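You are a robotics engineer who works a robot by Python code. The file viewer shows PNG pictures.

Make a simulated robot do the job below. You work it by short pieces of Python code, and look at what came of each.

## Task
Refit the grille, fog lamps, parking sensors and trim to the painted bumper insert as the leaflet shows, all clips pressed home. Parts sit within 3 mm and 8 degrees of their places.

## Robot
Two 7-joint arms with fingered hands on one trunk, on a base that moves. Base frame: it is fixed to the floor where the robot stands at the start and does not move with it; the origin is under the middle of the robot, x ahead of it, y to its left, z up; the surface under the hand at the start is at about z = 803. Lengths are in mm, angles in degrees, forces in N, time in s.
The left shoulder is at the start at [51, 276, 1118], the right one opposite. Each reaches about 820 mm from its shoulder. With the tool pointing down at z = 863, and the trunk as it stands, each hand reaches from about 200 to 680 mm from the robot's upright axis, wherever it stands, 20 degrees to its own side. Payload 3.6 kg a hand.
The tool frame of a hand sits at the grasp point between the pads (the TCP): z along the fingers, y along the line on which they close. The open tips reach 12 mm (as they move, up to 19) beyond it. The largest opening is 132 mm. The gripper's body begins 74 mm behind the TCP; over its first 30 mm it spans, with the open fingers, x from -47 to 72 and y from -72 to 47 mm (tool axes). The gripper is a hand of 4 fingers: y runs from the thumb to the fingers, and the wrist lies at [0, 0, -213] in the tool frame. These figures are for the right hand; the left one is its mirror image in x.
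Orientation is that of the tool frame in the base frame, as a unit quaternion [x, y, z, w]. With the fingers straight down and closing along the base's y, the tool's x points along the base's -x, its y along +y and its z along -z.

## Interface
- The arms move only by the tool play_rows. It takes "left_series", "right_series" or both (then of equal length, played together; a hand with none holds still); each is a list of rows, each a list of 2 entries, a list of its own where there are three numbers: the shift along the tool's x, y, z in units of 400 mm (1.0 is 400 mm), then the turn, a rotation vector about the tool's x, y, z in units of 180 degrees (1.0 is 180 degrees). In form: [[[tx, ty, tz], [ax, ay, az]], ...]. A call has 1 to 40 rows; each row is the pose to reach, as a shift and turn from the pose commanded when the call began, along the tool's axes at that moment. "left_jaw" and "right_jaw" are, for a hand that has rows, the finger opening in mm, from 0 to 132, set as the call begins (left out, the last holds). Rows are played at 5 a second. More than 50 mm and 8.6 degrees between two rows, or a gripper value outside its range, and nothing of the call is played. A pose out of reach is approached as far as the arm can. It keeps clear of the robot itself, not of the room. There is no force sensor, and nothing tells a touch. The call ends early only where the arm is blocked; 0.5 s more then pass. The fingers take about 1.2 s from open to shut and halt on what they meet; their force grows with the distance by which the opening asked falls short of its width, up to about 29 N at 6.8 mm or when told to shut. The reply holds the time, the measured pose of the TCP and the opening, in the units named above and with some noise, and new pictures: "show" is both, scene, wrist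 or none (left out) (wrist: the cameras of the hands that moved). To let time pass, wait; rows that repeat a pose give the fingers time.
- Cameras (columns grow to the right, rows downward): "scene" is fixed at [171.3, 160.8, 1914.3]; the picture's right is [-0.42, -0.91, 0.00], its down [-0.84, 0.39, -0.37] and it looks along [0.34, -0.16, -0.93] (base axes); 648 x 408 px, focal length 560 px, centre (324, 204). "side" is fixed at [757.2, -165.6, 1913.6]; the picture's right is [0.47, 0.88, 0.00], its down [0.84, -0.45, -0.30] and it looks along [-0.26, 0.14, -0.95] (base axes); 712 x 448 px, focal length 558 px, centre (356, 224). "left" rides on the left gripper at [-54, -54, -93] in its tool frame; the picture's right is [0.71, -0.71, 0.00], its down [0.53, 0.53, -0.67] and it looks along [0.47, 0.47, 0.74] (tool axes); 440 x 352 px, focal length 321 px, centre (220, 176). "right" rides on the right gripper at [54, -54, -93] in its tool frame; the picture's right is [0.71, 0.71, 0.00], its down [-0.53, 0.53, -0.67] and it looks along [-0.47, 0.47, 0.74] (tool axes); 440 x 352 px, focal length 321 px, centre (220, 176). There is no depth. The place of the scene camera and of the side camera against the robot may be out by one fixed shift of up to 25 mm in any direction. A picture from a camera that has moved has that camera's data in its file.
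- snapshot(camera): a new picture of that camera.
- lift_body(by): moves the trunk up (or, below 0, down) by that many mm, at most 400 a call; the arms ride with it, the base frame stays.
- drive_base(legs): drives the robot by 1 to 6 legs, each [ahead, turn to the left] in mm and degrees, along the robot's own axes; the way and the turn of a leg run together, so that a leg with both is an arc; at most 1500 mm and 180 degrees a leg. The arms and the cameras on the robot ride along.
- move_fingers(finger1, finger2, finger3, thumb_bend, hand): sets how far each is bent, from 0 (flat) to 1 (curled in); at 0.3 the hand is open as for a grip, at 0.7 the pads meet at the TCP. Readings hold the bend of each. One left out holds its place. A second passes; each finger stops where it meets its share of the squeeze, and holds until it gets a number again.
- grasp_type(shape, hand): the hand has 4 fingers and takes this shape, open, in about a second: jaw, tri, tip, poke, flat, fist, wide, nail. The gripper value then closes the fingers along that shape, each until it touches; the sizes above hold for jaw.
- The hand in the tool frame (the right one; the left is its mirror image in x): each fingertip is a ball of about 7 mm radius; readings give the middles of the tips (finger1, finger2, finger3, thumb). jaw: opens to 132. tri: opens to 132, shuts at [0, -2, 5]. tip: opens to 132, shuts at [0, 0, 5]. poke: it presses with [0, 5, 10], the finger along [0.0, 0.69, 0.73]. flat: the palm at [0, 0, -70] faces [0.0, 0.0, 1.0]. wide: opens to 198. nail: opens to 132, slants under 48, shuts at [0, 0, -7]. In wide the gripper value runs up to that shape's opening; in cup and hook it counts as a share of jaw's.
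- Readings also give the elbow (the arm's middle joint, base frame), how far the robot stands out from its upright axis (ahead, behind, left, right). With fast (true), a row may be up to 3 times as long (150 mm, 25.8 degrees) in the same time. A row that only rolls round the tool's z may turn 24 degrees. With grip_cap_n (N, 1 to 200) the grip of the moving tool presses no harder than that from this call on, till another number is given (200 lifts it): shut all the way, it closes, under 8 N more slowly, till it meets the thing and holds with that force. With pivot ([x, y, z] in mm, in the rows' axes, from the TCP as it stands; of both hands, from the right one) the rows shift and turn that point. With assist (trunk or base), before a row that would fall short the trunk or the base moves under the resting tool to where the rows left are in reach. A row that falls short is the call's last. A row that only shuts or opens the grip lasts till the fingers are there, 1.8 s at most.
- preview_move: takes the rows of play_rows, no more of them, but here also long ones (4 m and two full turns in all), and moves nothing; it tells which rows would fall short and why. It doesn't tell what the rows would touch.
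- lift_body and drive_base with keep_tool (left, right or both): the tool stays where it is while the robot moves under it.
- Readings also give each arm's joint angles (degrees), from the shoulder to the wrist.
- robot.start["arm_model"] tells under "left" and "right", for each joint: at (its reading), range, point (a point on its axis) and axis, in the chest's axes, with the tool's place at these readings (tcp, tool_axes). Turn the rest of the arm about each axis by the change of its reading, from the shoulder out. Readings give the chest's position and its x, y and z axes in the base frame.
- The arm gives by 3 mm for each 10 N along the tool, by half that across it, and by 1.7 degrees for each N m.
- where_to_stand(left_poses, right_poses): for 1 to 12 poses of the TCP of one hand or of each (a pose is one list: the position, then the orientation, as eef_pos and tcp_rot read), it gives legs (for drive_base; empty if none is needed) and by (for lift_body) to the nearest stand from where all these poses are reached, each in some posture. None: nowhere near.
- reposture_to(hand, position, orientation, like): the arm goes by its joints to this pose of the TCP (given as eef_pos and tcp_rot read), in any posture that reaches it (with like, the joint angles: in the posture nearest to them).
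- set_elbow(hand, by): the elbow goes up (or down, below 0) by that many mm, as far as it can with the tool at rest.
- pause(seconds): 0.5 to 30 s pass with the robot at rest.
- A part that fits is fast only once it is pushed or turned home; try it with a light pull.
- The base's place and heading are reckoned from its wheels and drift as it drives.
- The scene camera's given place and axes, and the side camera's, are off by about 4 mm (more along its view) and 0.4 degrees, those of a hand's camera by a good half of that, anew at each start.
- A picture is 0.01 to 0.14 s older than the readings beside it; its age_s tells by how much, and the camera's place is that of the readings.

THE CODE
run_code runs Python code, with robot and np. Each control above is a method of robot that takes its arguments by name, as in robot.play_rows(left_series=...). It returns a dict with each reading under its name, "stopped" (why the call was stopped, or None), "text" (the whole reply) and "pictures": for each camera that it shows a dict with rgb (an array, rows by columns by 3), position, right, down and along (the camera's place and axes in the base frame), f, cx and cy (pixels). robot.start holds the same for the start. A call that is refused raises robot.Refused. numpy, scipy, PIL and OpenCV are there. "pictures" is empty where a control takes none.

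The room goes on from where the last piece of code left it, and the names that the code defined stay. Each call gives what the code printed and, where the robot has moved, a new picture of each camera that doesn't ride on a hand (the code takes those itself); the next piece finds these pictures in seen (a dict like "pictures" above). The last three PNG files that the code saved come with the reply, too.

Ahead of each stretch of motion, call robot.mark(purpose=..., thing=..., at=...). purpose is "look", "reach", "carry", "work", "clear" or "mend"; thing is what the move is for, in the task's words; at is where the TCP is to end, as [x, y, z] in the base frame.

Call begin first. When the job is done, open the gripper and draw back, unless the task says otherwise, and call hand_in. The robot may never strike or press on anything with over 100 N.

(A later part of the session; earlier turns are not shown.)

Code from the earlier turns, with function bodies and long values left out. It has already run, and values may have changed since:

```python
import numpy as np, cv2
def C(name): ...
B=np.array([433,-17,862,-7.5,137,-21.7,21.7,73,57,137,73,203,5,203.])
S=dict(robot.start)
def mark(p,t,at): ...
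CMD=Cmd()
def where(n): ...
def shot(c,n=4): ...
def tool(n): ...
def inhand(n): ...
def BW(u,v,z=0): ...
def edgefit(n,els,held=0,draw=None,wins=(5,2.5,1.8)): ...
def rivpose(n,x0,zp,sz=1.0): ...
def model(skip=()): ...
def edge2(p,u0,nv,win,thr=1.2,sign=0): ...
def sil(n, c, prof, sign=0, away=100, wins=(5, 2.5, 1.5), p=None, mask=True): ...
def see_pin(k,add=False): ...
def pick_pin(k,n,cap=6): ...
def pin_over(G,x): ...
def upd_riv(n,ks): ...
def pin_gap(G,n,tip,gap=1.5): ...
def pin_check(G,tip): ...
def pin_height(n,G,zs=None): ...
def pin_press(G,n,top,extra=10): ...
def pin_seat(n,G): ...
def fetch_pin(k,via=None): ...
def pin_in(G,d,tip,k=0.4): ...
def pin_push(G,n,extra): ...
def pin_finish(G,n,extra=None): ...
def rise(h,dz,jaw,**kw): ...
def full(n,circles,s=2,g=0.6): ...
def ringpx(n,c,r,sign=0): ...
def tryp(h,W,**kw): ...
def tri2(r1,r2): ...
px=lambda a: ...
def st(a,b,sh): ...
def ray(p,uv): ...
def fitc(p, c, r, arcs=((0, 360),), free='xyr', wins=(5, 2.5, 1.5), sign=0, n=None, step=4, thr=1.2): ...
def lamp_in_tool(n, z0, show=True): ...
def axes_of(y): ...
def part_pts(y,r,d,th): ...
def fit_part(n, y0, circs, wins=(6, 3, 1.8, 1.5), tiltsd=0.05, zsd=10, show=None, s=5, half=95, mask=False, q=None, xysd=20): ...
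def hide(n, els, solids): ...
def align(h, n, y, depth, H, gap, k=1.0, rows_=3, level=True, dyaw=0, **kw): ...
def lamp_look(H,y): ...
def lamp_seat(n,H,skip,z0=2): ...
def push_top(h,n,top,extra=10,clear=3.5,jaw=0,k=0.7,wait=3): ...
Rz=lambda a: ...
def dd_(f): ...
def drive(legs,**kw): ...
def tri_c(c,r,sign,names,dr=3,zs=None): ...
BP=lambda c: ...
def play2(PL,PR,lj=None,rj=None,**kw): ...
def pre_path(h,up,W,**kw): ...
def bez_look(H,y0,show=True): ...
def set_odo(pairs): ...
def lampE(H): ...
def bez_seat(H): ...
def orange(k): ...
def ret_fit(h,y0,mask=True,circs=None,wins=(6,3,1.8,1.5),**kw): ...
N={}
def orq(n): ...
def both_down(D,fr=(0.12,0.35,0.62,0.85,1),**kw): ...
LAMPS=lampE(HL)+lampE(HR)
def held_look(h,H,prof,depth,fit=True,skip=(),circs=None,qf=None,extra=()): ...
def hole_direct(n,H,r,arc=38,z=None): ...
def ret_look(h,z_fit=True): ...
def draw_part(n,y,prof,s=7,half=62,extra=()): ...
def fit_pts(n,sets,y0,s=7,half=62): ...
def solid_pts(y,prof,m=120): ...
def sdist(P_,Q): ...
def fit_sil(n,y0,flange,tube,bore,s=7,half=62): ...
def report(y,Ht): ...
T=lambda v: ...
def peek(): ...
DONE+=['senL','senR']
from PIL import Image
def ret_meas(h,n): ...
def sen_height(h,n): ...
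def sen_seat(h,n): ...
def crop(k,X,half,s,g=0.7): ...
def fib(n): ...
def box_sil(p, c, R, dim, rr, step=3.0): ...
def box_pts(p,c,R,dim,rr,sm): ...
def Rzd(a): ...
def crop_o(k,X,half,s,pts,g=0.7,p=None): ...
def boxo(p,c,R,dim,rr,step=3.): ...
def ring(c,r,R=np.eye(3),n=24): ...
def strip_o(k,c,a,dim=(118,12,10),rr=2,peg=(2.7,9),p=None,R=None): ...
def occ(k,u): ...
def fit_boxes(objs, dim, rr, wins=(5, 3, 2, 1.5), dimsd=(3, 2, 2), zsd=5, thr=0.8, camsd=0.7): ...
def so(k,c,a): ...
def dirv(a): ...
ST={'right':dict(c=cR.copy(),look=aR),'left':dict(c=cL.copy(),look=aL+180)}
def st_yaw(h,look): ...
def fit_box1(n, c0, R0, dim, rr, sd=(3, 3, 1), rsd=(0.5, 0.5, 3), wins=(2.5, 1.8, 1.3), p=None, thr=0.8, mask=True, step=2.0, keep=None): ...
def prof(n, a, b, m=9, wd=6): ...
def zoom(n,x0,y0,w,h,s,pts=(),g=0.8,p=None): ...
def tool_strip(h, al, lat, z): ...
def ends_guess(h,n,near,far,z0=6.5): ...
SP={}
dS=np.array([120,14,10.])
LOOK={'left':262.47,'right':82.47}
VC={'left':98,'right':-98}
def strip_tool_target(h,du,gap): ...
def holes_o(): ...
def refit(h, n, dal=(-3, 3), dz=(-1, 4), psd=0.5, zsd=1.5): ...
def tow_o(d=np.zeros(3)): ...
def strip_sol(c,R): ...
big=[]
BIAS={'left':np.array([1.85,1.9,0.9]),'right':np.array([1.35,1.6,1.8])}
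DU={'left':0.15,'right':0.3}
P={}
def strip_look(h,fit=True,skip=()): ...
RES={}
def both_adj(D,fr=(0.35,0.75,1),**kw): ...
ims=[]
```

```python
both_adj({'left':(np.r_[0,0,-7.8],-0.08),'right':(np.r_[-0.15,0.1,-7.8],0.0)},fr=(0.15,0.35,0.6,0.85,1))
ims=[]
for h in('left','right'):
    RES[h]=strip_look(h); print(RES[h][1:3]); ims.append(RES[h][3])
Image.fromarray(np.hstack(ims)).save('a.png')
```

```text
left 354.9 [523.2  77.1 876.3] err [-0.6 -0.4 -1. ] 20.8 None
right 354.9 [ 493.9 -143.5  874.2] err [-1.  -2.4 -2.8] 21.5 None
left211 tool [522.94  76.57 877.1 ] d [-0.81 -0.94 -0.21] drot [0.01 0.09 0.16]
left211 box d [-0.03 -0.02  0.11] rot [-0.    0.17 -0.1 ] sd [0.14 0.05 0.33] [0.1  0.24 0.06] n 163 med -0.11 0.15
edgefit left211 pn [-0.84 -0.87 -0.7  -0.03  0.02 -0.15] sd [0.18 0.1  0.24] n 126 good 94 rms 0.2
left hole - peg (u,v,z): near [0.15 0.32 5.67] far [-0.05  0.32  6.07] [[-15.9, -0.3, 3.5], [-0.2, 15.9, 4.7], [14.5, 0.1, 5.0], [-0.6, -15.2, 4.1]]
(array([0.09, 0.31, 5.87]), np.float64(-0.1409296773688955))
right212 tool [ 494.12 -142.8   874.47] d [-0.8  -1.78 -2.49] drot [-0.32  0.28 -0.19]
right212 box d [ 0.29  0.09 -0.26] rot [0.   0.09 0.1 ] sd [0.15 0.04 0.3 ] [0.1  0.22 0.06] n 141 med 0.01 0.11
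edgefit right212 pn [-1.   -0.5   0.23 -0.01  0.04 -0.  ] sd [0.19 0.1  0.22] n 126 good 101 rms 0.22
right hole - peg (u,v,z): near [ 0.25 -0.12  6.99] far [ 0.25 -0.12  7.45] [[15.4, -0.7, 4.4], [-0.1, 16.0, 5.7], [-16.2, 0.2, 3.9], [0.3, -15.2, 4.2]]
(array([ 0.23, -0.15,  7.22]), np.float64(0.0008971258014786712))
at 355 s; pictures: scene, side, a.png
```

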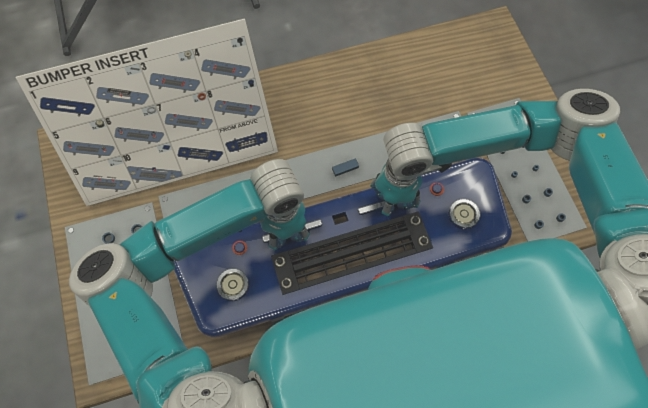

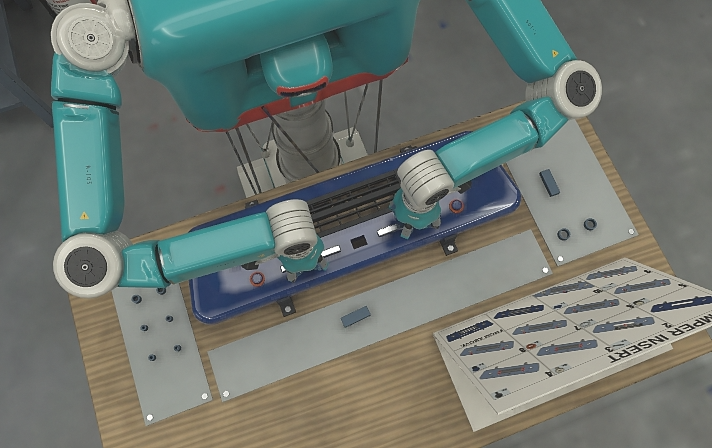

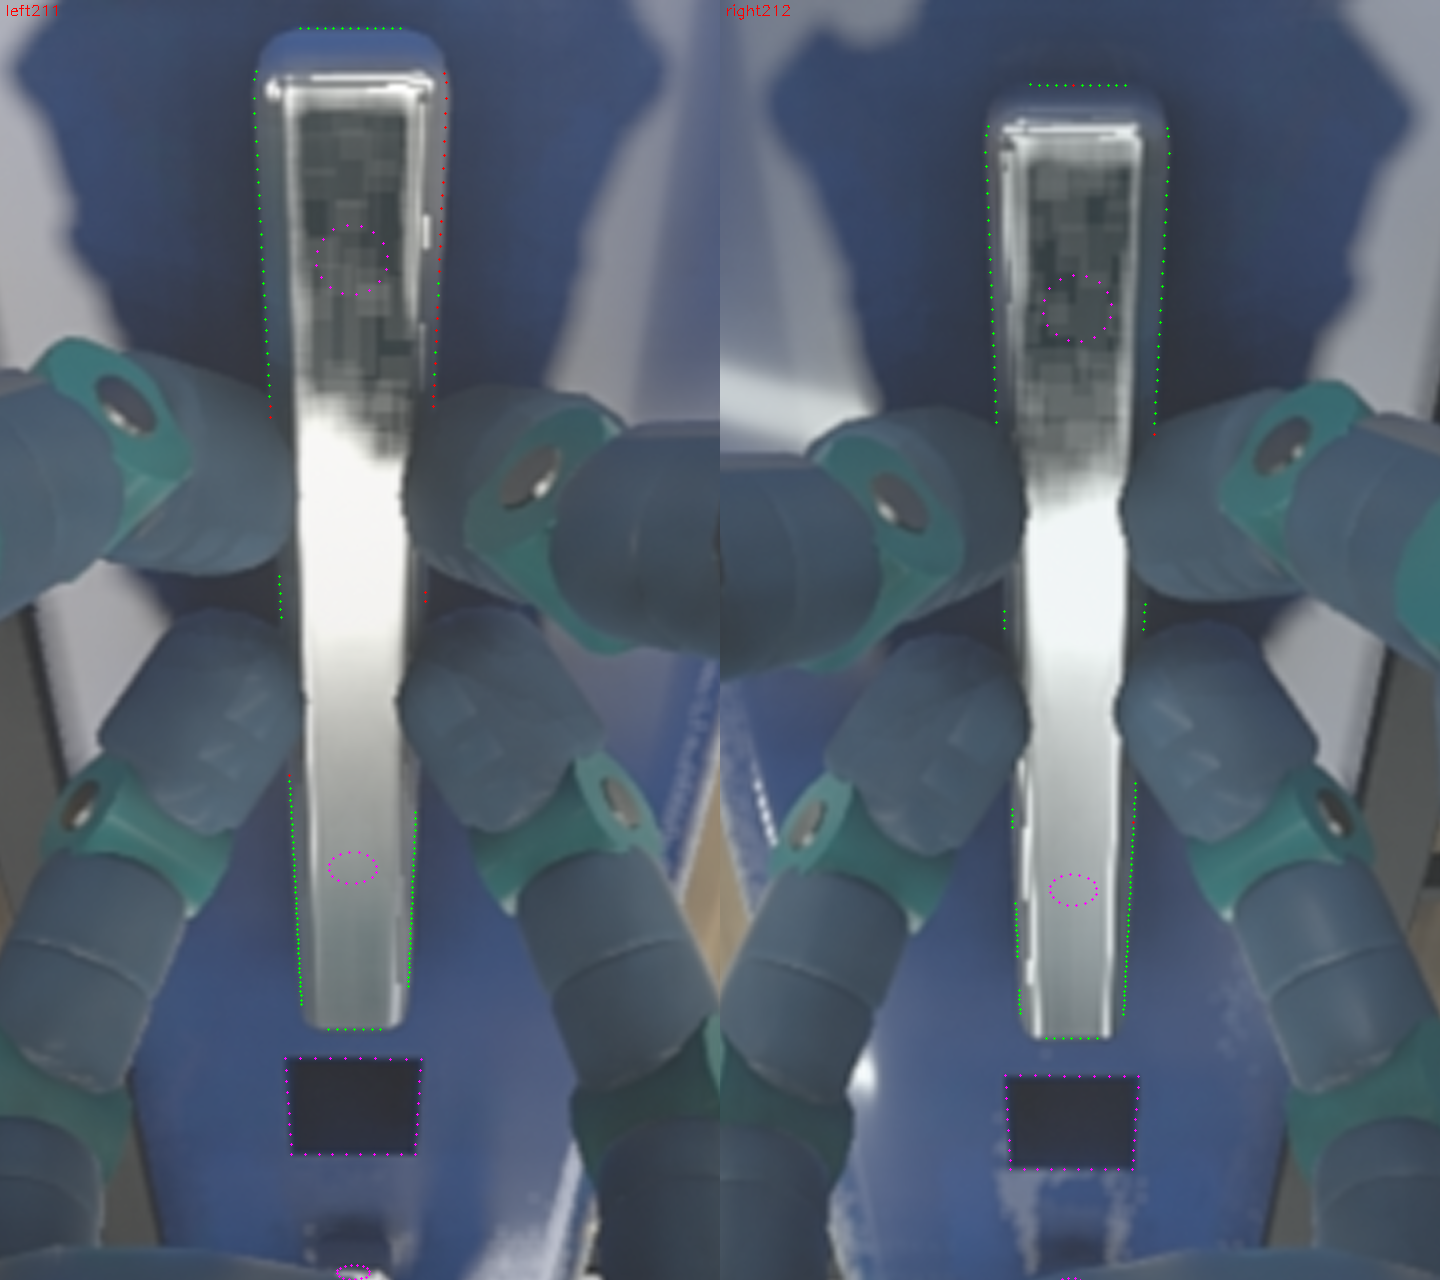

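```python
Qb=Rzd(B[3]); ev=Qb[:,1]; eu=Qb[:,0]
OFFS={h:CMD[h][0]-tool(N[h])[0] for h in('left','right')}; print(OFFS)
V1={'left':58,'right':-138}; PP={}
for h in('left','right'):
    p0,R0=CMD[h]; tg=BW(74+DU[h],V1[h],10+12.8+6)+OFFS[h]*[1,1,0.6]; yw=strip_tool_target(h,0,0)[1]
    PP[h]=[(p0,R0),(p0+[0,0,0.5],R0),(p0+[0,0,6],R0)]; d=tg-p0
    PP[h]+=[(p0+d*[f,f,g],R0) for f,g in((0.05,0.95),(0.35,1),(0.75,1),(0.95,1),(1,1))]; print(np.array([p for p,_ in PP[h]]).round(1).tolist())
mark('work','chrome trim strips',BW(74,58,22))
play2(PP['left'],PP['right'],32,32)
def strip_world(h,n,skip=('sRo','sRi','sLo','sLi')):
    t,Rt=where(n); Rw=Rzd(LOOK[h]); cw=BW(74+DU[h],VC[h],5); sol=[]
    for hh in VC: sol+=strip_sol(Rt.T@(BW(74,VC[hh],5)-t),Rt.T@Rw)
    edgefit(n,hide(n,model(DONE+list(skip))+LAMPS,sol),0)
    c,R,pts=fit_box1(n,cw,Rw,dS,3,sd=(0.5,0.5,2),rsd=(0.1,1,0.5),wins=(3,2,1.5))
    print(h,'strip centre (u,v,z)',(Qb.T@(c-BW(0,0,0))).round(2),'ends z',[round(float((c+R@[s_*40,0,0])[2]-B[2]),2) for s_ in(-1,1)])
    return zoom(n,130,0,180,320,4,pts)
ims=[]
for h in('left','right'):
    n=shot(h,10); N[h]=n; ims.append(strip_world(h,n))
Image.fromarray(np.hstack(ims)).save('a.png')
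```

```text
{'left': array([1.88, 1.82, 0.87]), 'right': array([1.86, 2.29, 2.28])}
[[523.8, 77.5, 877.3], [523.8, 77.5, 877.8], [523.8, 77.5, 883.3], [523.4, 74.9, 888.8], [521.6, 59.5, 889.4], [519.1, 38.8, 889.4], [517.8, 28.5, 889.4], [517.5, 25.9, 889.4]]
[[494.9, -141.0, 877.0], [494.9, -141.0, 877.5], [494.9, -141.0, 883.0], [494.8, -142.4, 889.6], [493.9, -150.4, 890.2], [492.7, -161.2, 890.2], [492.1, -166.6, 890.2], [491.9, -167.9, 890.2]]
left 357.6 [517.1  25.1 889.1] err [-0.4 -0.8 -0.3] 32.3 None
right 357.6 [ 491.2 -169.3  888. ] err [-0.8 -1.3 -2.2] 32.8 None
left213 tool [516.52  24.51 889.29] d [-0.99 -1.43 -0.12] drot [0.11 0.09 0.23]
edgefit left213 pn [ 0.09 -0.01  0.01 -0.03  0.   -0.09] sd [0.28 0.6  0.55] n 26 good 21 rms 0.24
left213 box d [-0.1   0.15 -7.39] rot [0.   0.72 0.2 ] sd [0.42 0.05 0.61] [0.1  0.76 0.13] n 166 med 0.08 0.16
left strip centre (u,v,z) [74.3  98.1  -2.39] ends z [-1.89, -2.9]
right214 tool [ 491.5  -169.6   888.46] d [-0.44 -1.68 -1.79] drot [-0.19  0.18 -0.18]
edgefit right214 pn [-0.12 -0.28  0.37  0.    0.03 -0.05] sd [0.32 0.25 0.36] n 51 good 28 rms 0.2
right214 box d [-0.16 -0.84 -0.01] rot [ 0.   -0.62  0.06] sd [0.33 0.05 0.47] [0.1  0.33 0.08] n 163 med -0.02 0.15
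right strip centre (u,v,z) [ 75.14 -98.16   4.99] ends z [4.55, 5.42]
at 358 s; pictures: scene, side, a.png
```

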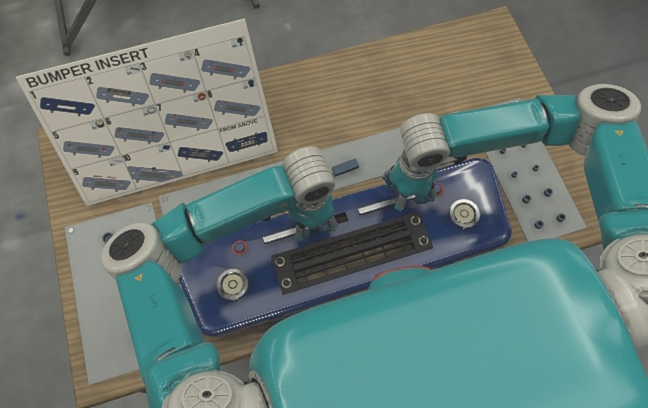

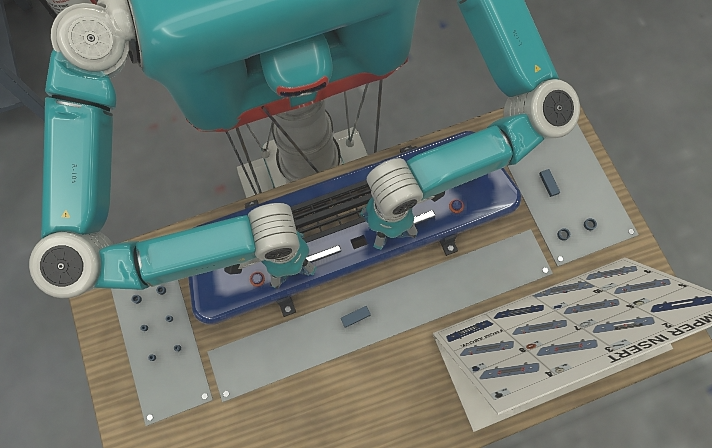

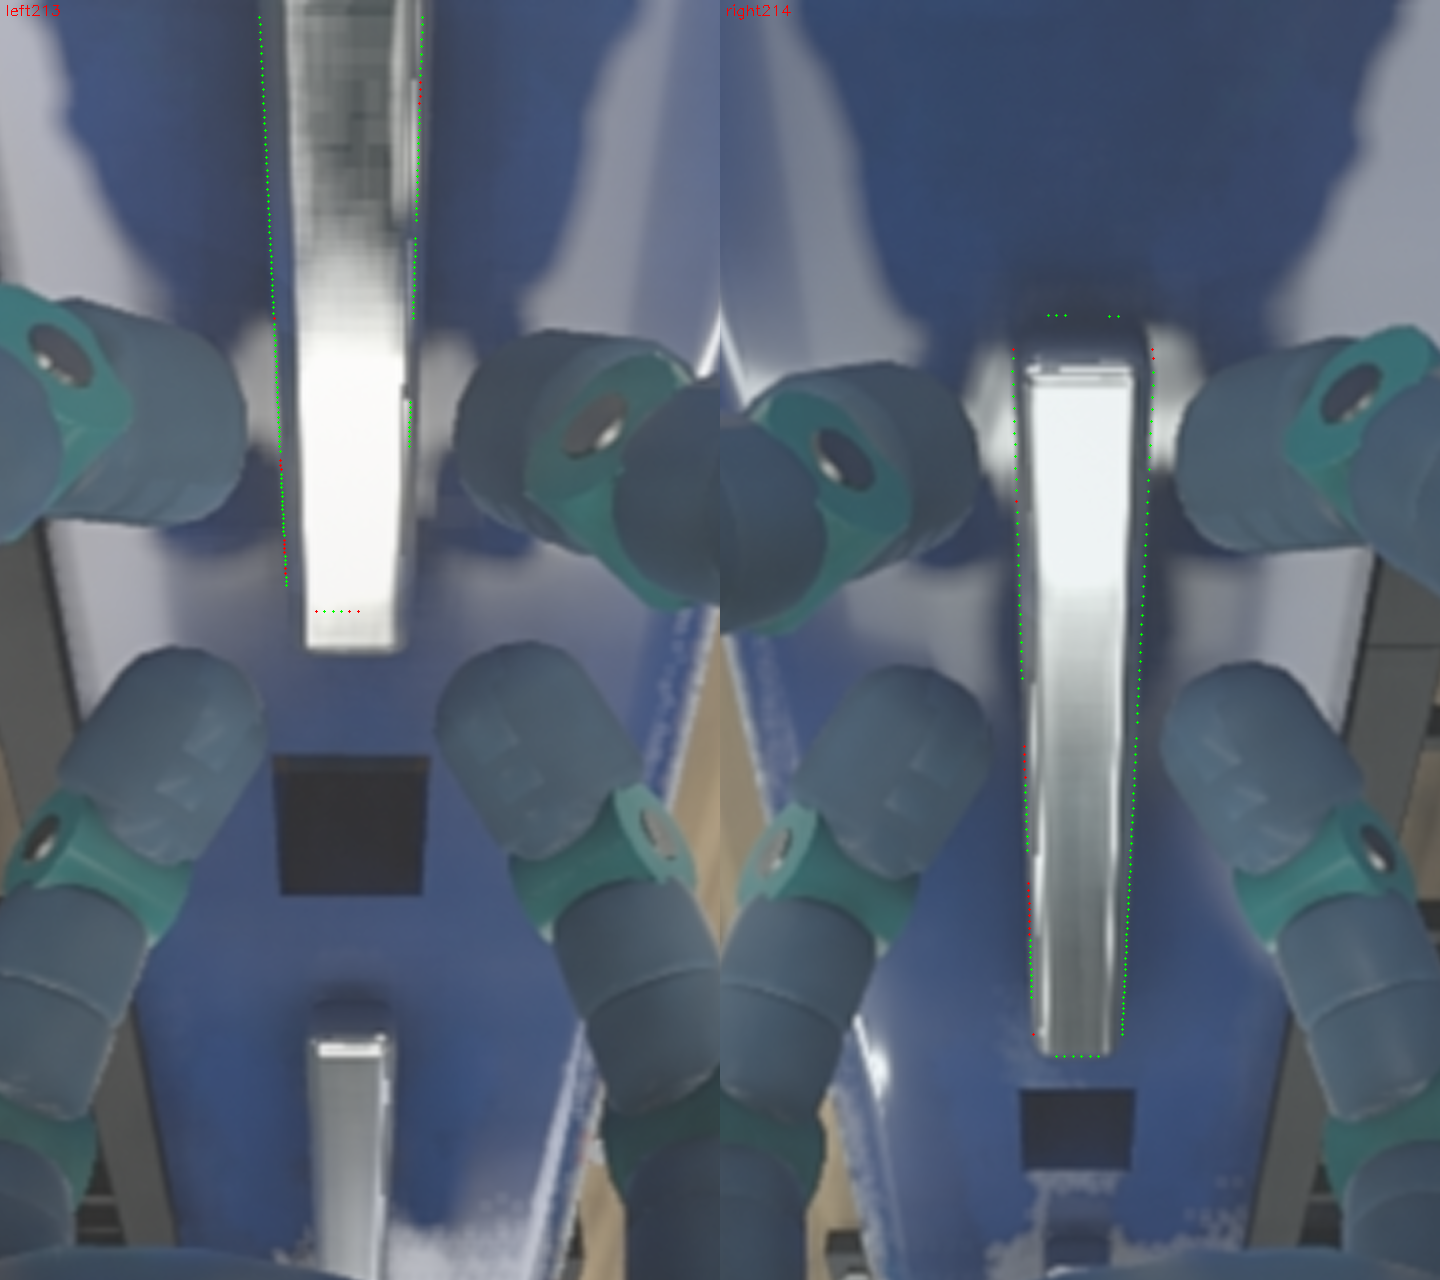

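```python
PP={}
for h,L in(('left',15.8),('right',15.2)):
    p0,R0=CMD[h]; zs=[0.0,0.5,2.5]+list(np.linspace(2.5,L,6)[1:]); PP[h]=[(p0-[0,0,z],R0) for z in zs]
play2(PP['left'],PP['right'],0,0,grip_cap_n=29)
ims=[]
for h in('left','right'):
    n=shot(h,10); where(n); print(S[h+'_fingertips']); ims.append(zoom(n,130,0,180,320,3))
Image.fromarray(np.hstack(ims)).save('a.png')
```

```text
left 360.7 [516.8  27.1 883.5] err [-0.7  1.2  9.9] 0.2 None
right 360.7 [ 490.  -170.3  883.4] err [-2.  -2.4  8.4] 0.0 None
left215 tool [516.79  25.77 884.14] d [-0.72 -0.17 10.54] drot [-0.12 -0.49  0.3 ]
[[-5.4, 0.0, 4.7], [-1.2, 6.3, 4.9], [5.7, -0.1, 5.3], [0.2, -5.2, 5.1]]
right216 tool [ 490.22 -170.32  882.9 ] d [-1.73 -2.39  7.85] drot [-0.39 -0.01 -0.11]
[[6.1, -0.4, 6.0], [0.5, 4.1, 5.9], [-6.5, 0.4, 5.6], [0.2, -3.4, 5.2]]
at 361 s; pictures: scene, side, a.png
```

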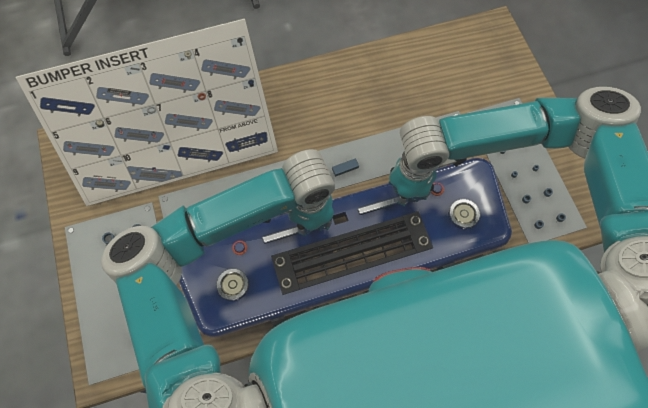

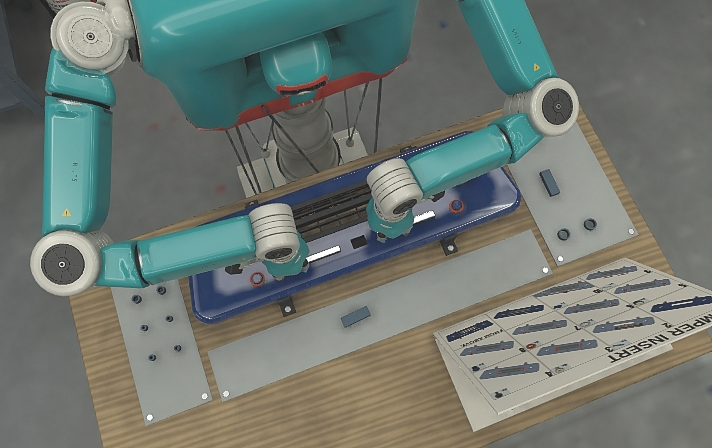

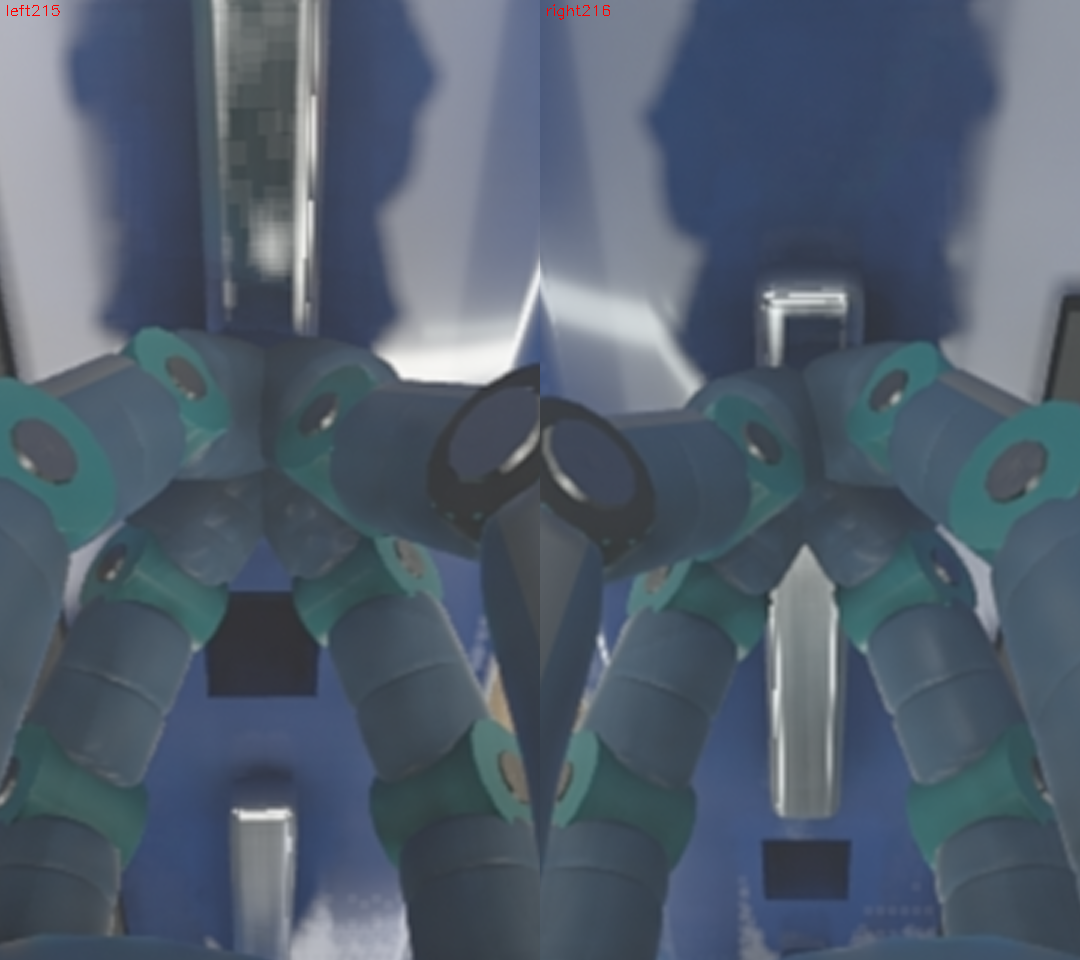

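```python
PP={}
for h,L in(('left',15.8),('right',15.2)):
    p0,R0=CMD[h]; ex=0.3 if h=='left' else 1.0
    seq=[(0,8),(0.01,L+1),(0.15,L+5),(0.5,L+6),(0.85,L+5),(0.98,L+2),(1,L-1),(1,L-4),(1,L-7),(1,L-10),(1,L-13),(1,-ex)]
    PP[h]=[(p0+ev*80*f+[0,0,z],R0) for f,z in seq]
mark('work','chrome trim strips',BW(74,138,22))
play2(PP['left'],PP['right'])
ims=[]
for h in('left','right'):
    n=shot(h,10); where(n); print(S[h+'_fingertips']); ims.append(zoom(n,130,0,180,320,3))
Image.fromarray(np.hstack(ims)).save('a.png')
```

```text
left 363.3 [526.9 105.6 882.8] err [-1.   0.3  9.5] 0.2 None
right 363.3 [501.  -88.2 883.3] err [-1.4  0.4  9.3] 0.0 None
left217 tool [526.5  104.83 882.86] d [-1.49 -0.41  9.56] drot [-0.16 -0.5   0.24]
[[-5.4, 0.0, 4.7], [-1.2, 6.3, 4.9], [5.7, -0.1, 5.3], [0.2, -5.2, 5.1]]
right218 tool [501.01 -88.75 882.56] d [-1.43 -0.14  8.51] drot [-0.06 -0.64 -0.09]
[[6.1, -0.4, 6.0], [0.5, 4.1, 5.9], [-6.5, 0.4, 5.6], [0.2, -3.4, 5.2]]
at 363 s; pictures: scene, side, a.png
```

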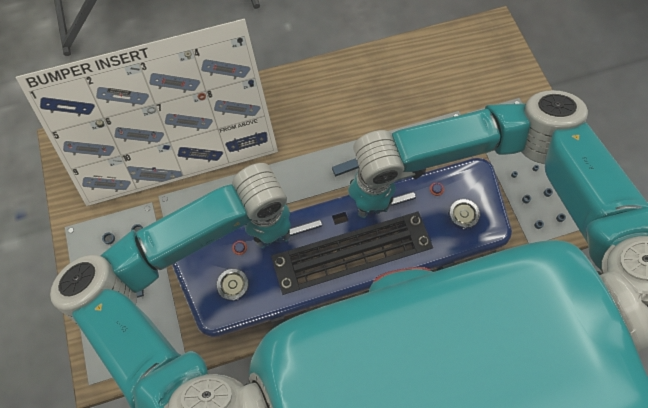

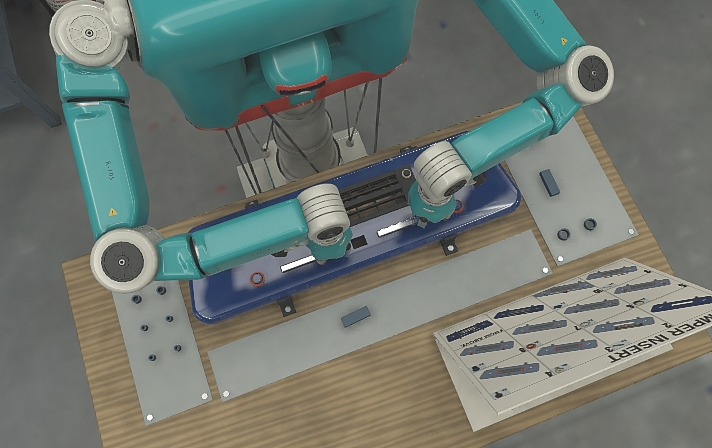

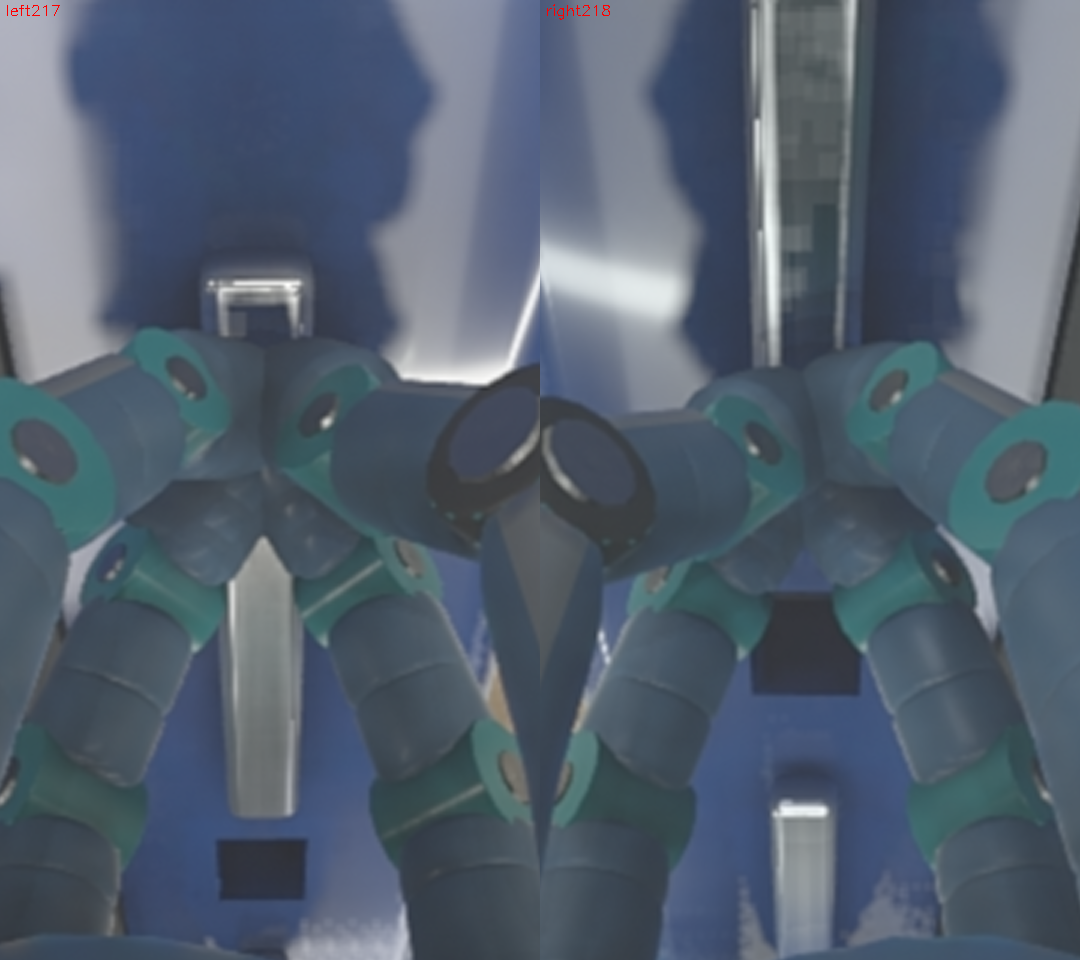

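```python
cT=np.array([469,399,816.]); aT=-7.5
def tow_pts(k,c,a,dim,sk=(19.5,27.5)):
    p=C(k); hb=c[2]-dim[2]/2-802.7
    return [boxo(p,c,Rzd(a),dim,1.5,2.),boxo(p,np.r_[c[:2],802.7+hb/2],Rzd(a),(sk[0],sk[1],hb),0.05,2.)]
dT=np.array([28,36,8.])
Image.fromarray(np.vstack([np.hstack([crop_o(k,cT,45,7,tow_pts(k,cT,aT,dT)) for k in ks]) for ks in(('left189','left205','left201'),('right117','left130','left22'))])).save('a.png')
```

```text
at 363 s; pictures: a.png
```

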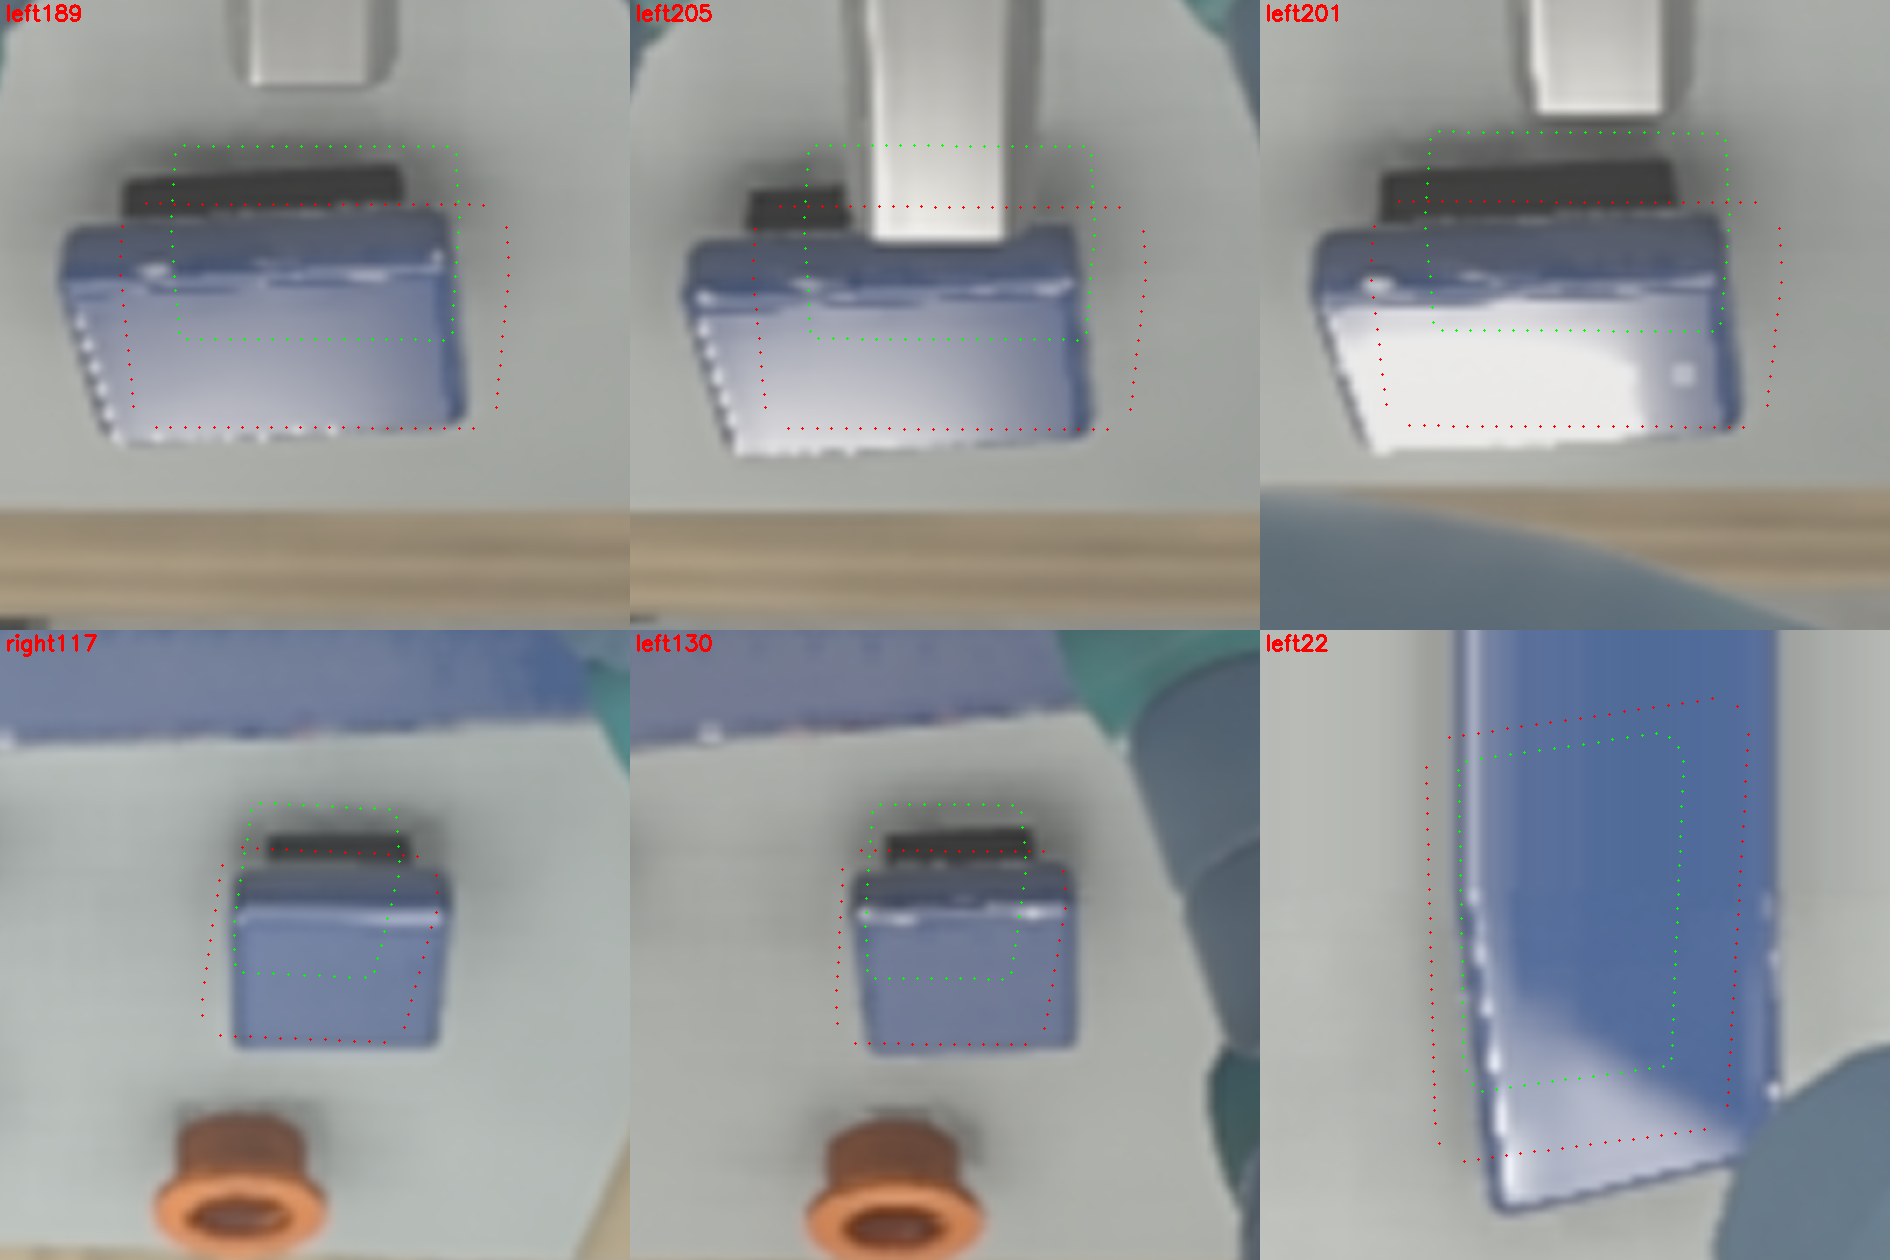

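```python
O,dT=fit_boxes([(['left189','left191','left201','left199','right117','left130','left126','right119'],[466.5,404.3,815.5,-3.0])],np.array([28,36,8.]),1.5,wins=(4,2.5,1.5),dimsd=(2,2,2),zsd=2)
cT,aT=O[0,:3],O[0,3]
Image.fromarray(np.vstack([np.hstack([crop_o(k,cT,45,7,tow_pts(k,cT,aT,dT)) for k in ks]) for ks in(('left189','left205','left201'),('right117','left130','left22'))])).save('a.png')
```

```text
[[466.16 403.03 815.11  -1.97]] dim [29.11 36.18  8.24]
[('left189', 69, 0.23, [-0.2, -0.3, 0.2]), ('left191', 50, 0.23, [0.2, 0.7, -0.1]), ('left201', 59, 0.17, [0.2, 0.1, -0.3]), ('left199', 48, 0.19, [-0.0, -0.8, -0.1]), ('right117', 48, 0.09, [0.1, -0.0, -0.1]), ('left130', 40, 0.09, [-0.3, -0.0, -0.0]), ('left126', 49, 0.1, [0.1, 0.1, 0.1]), ('right119', 49, 0.08, [0.0, 0.2, 0.3])]
at 363 s; pictures: a.png
```

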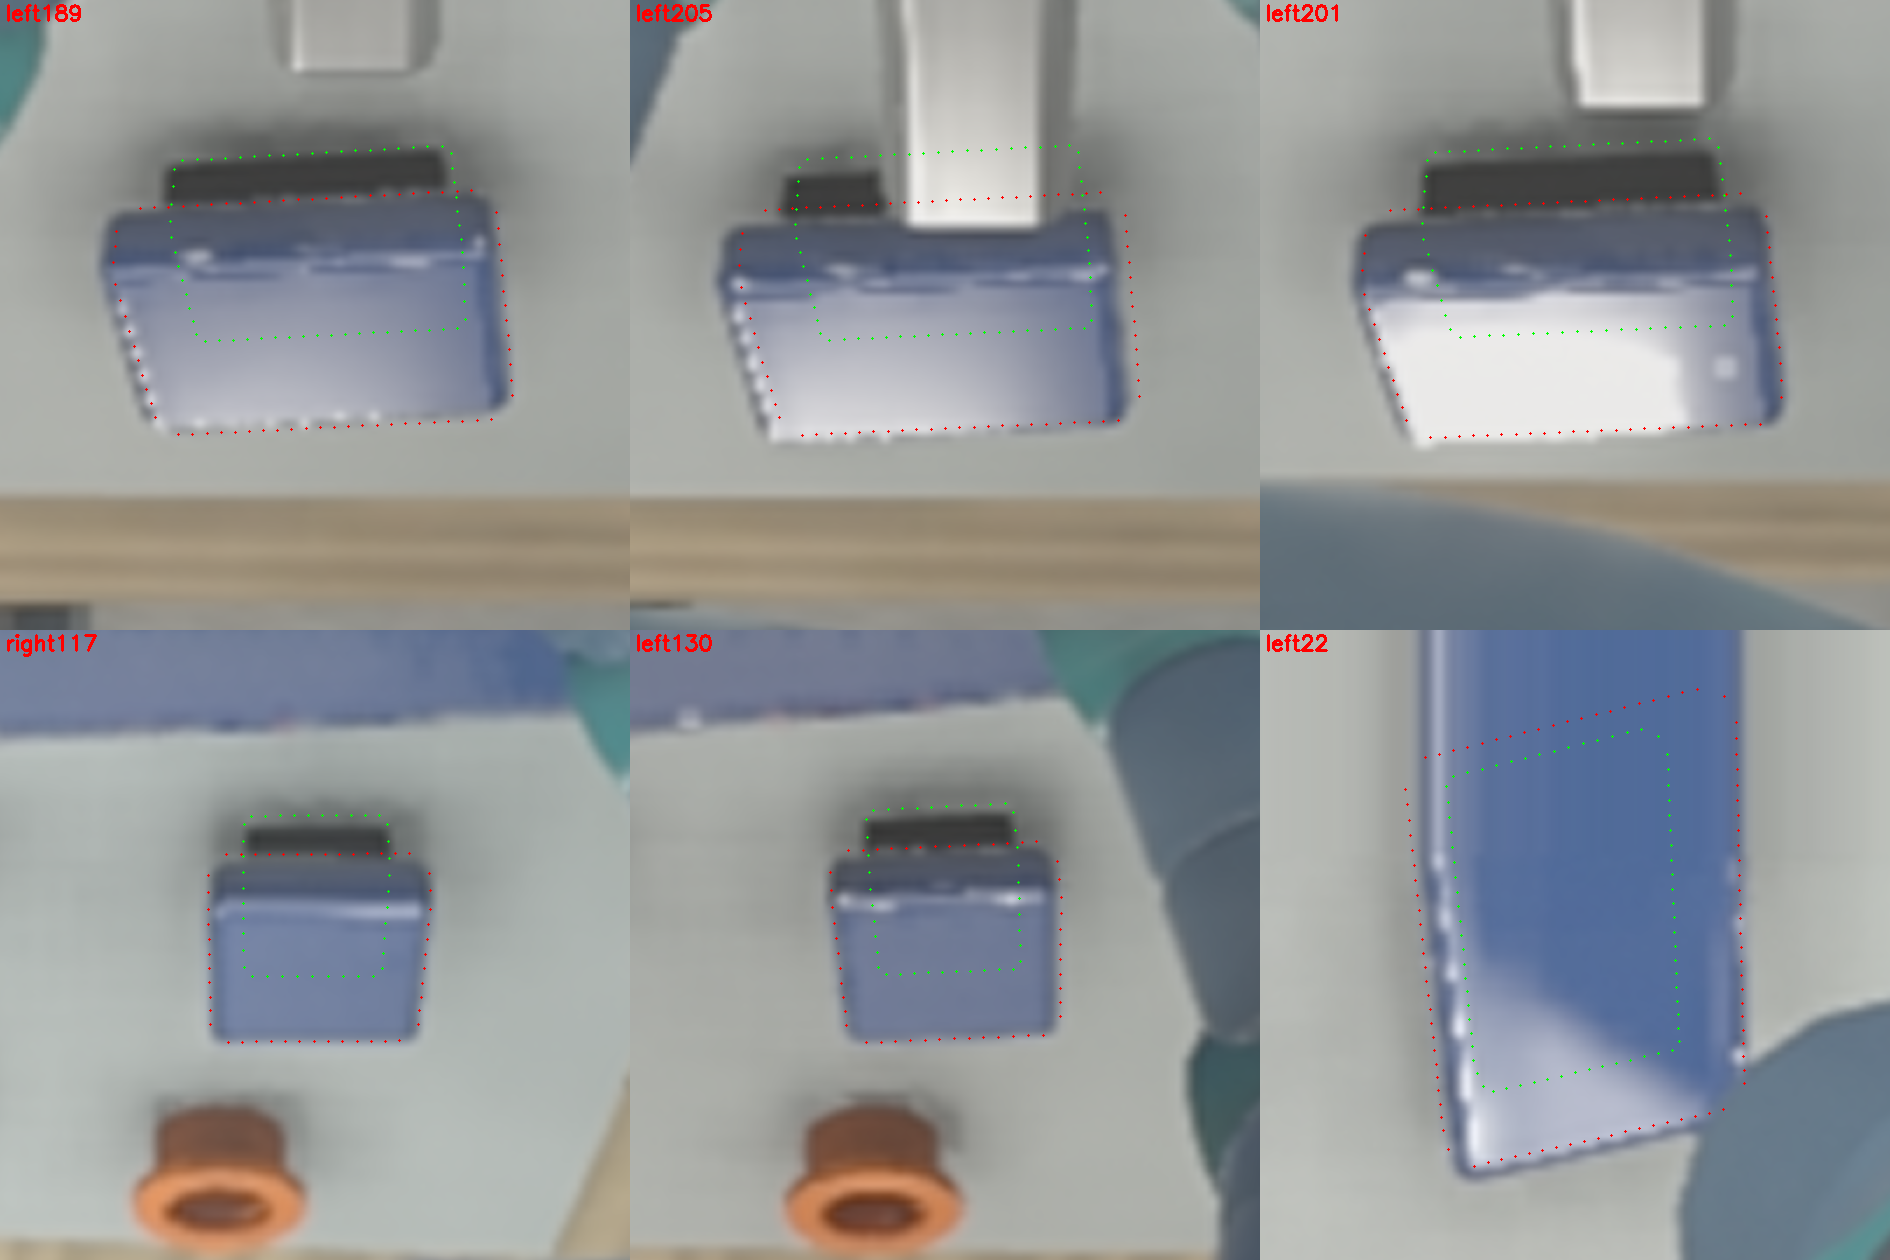

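```python
mark('clear','chrome trim strips',CMD['left'][0]+[0,0,36])
PP={h:[(CMD[h][0]+[0,0,z],CMD[h][1]) for z in(10,22,32,37)] for h in('left','right')}
play2(PP['left'],PP['right'])
DONE+=['sRo','sRi','sLo','sLi']
ims=[]
for h in('left','right'):
    n=shot(h,10); N[h]=n; t,Rt=where(n); Rw=Rzd(LOOK[h]); sol=[]
    for hh in VC: sol+=strip_sol(Rt.T@(BW(74,VC[hh],5)-t),Rt.T@Rw)
    edgefit(n,hide(n,model(DONE)+LAMPS,sol),0)
    ims.append(zoom(n,130,0,180,320,4,[np.vstack([boxo(C(n),BW(74.2,VC[hh],5),Rw,dS,3) for hh in VC]),tow_o()]))
Image.fromarray(np.hstack(ims)).save('a.png')
```

```text
left 364.6 [526.4 105.8 910.1] err [-1.5  0.5 -0.2] 0.2 None
right 364.6 [502.  -89.  909.5] err [-0.4 -0.4 -1.5] 0.0 None
left219 tool [526.18 104.7  910.51] d [-1.81 -0.55  0.21] drot [-0.02 -0.    0.29]
edgefit left219 pn [-0.59 -0.27 -0.61  0.01 -0.03 -0.04] sd [0.21 0.21 0.32] n 140 good 93 rms 0.27
right220 tool [501.44 -89.44 909.34] d [-0.99 -0.82 -1.71] drot [-0.18 -0.13 -0.  ]
edgefit right220 pn [ 0.12 -0.02 -0.19 -0.01 -0.01 -0.03] sd [0.23 0.6  0.35] n 45 good 34 rms 0.24
at 365 s; pictures: scene, side, a.png
```

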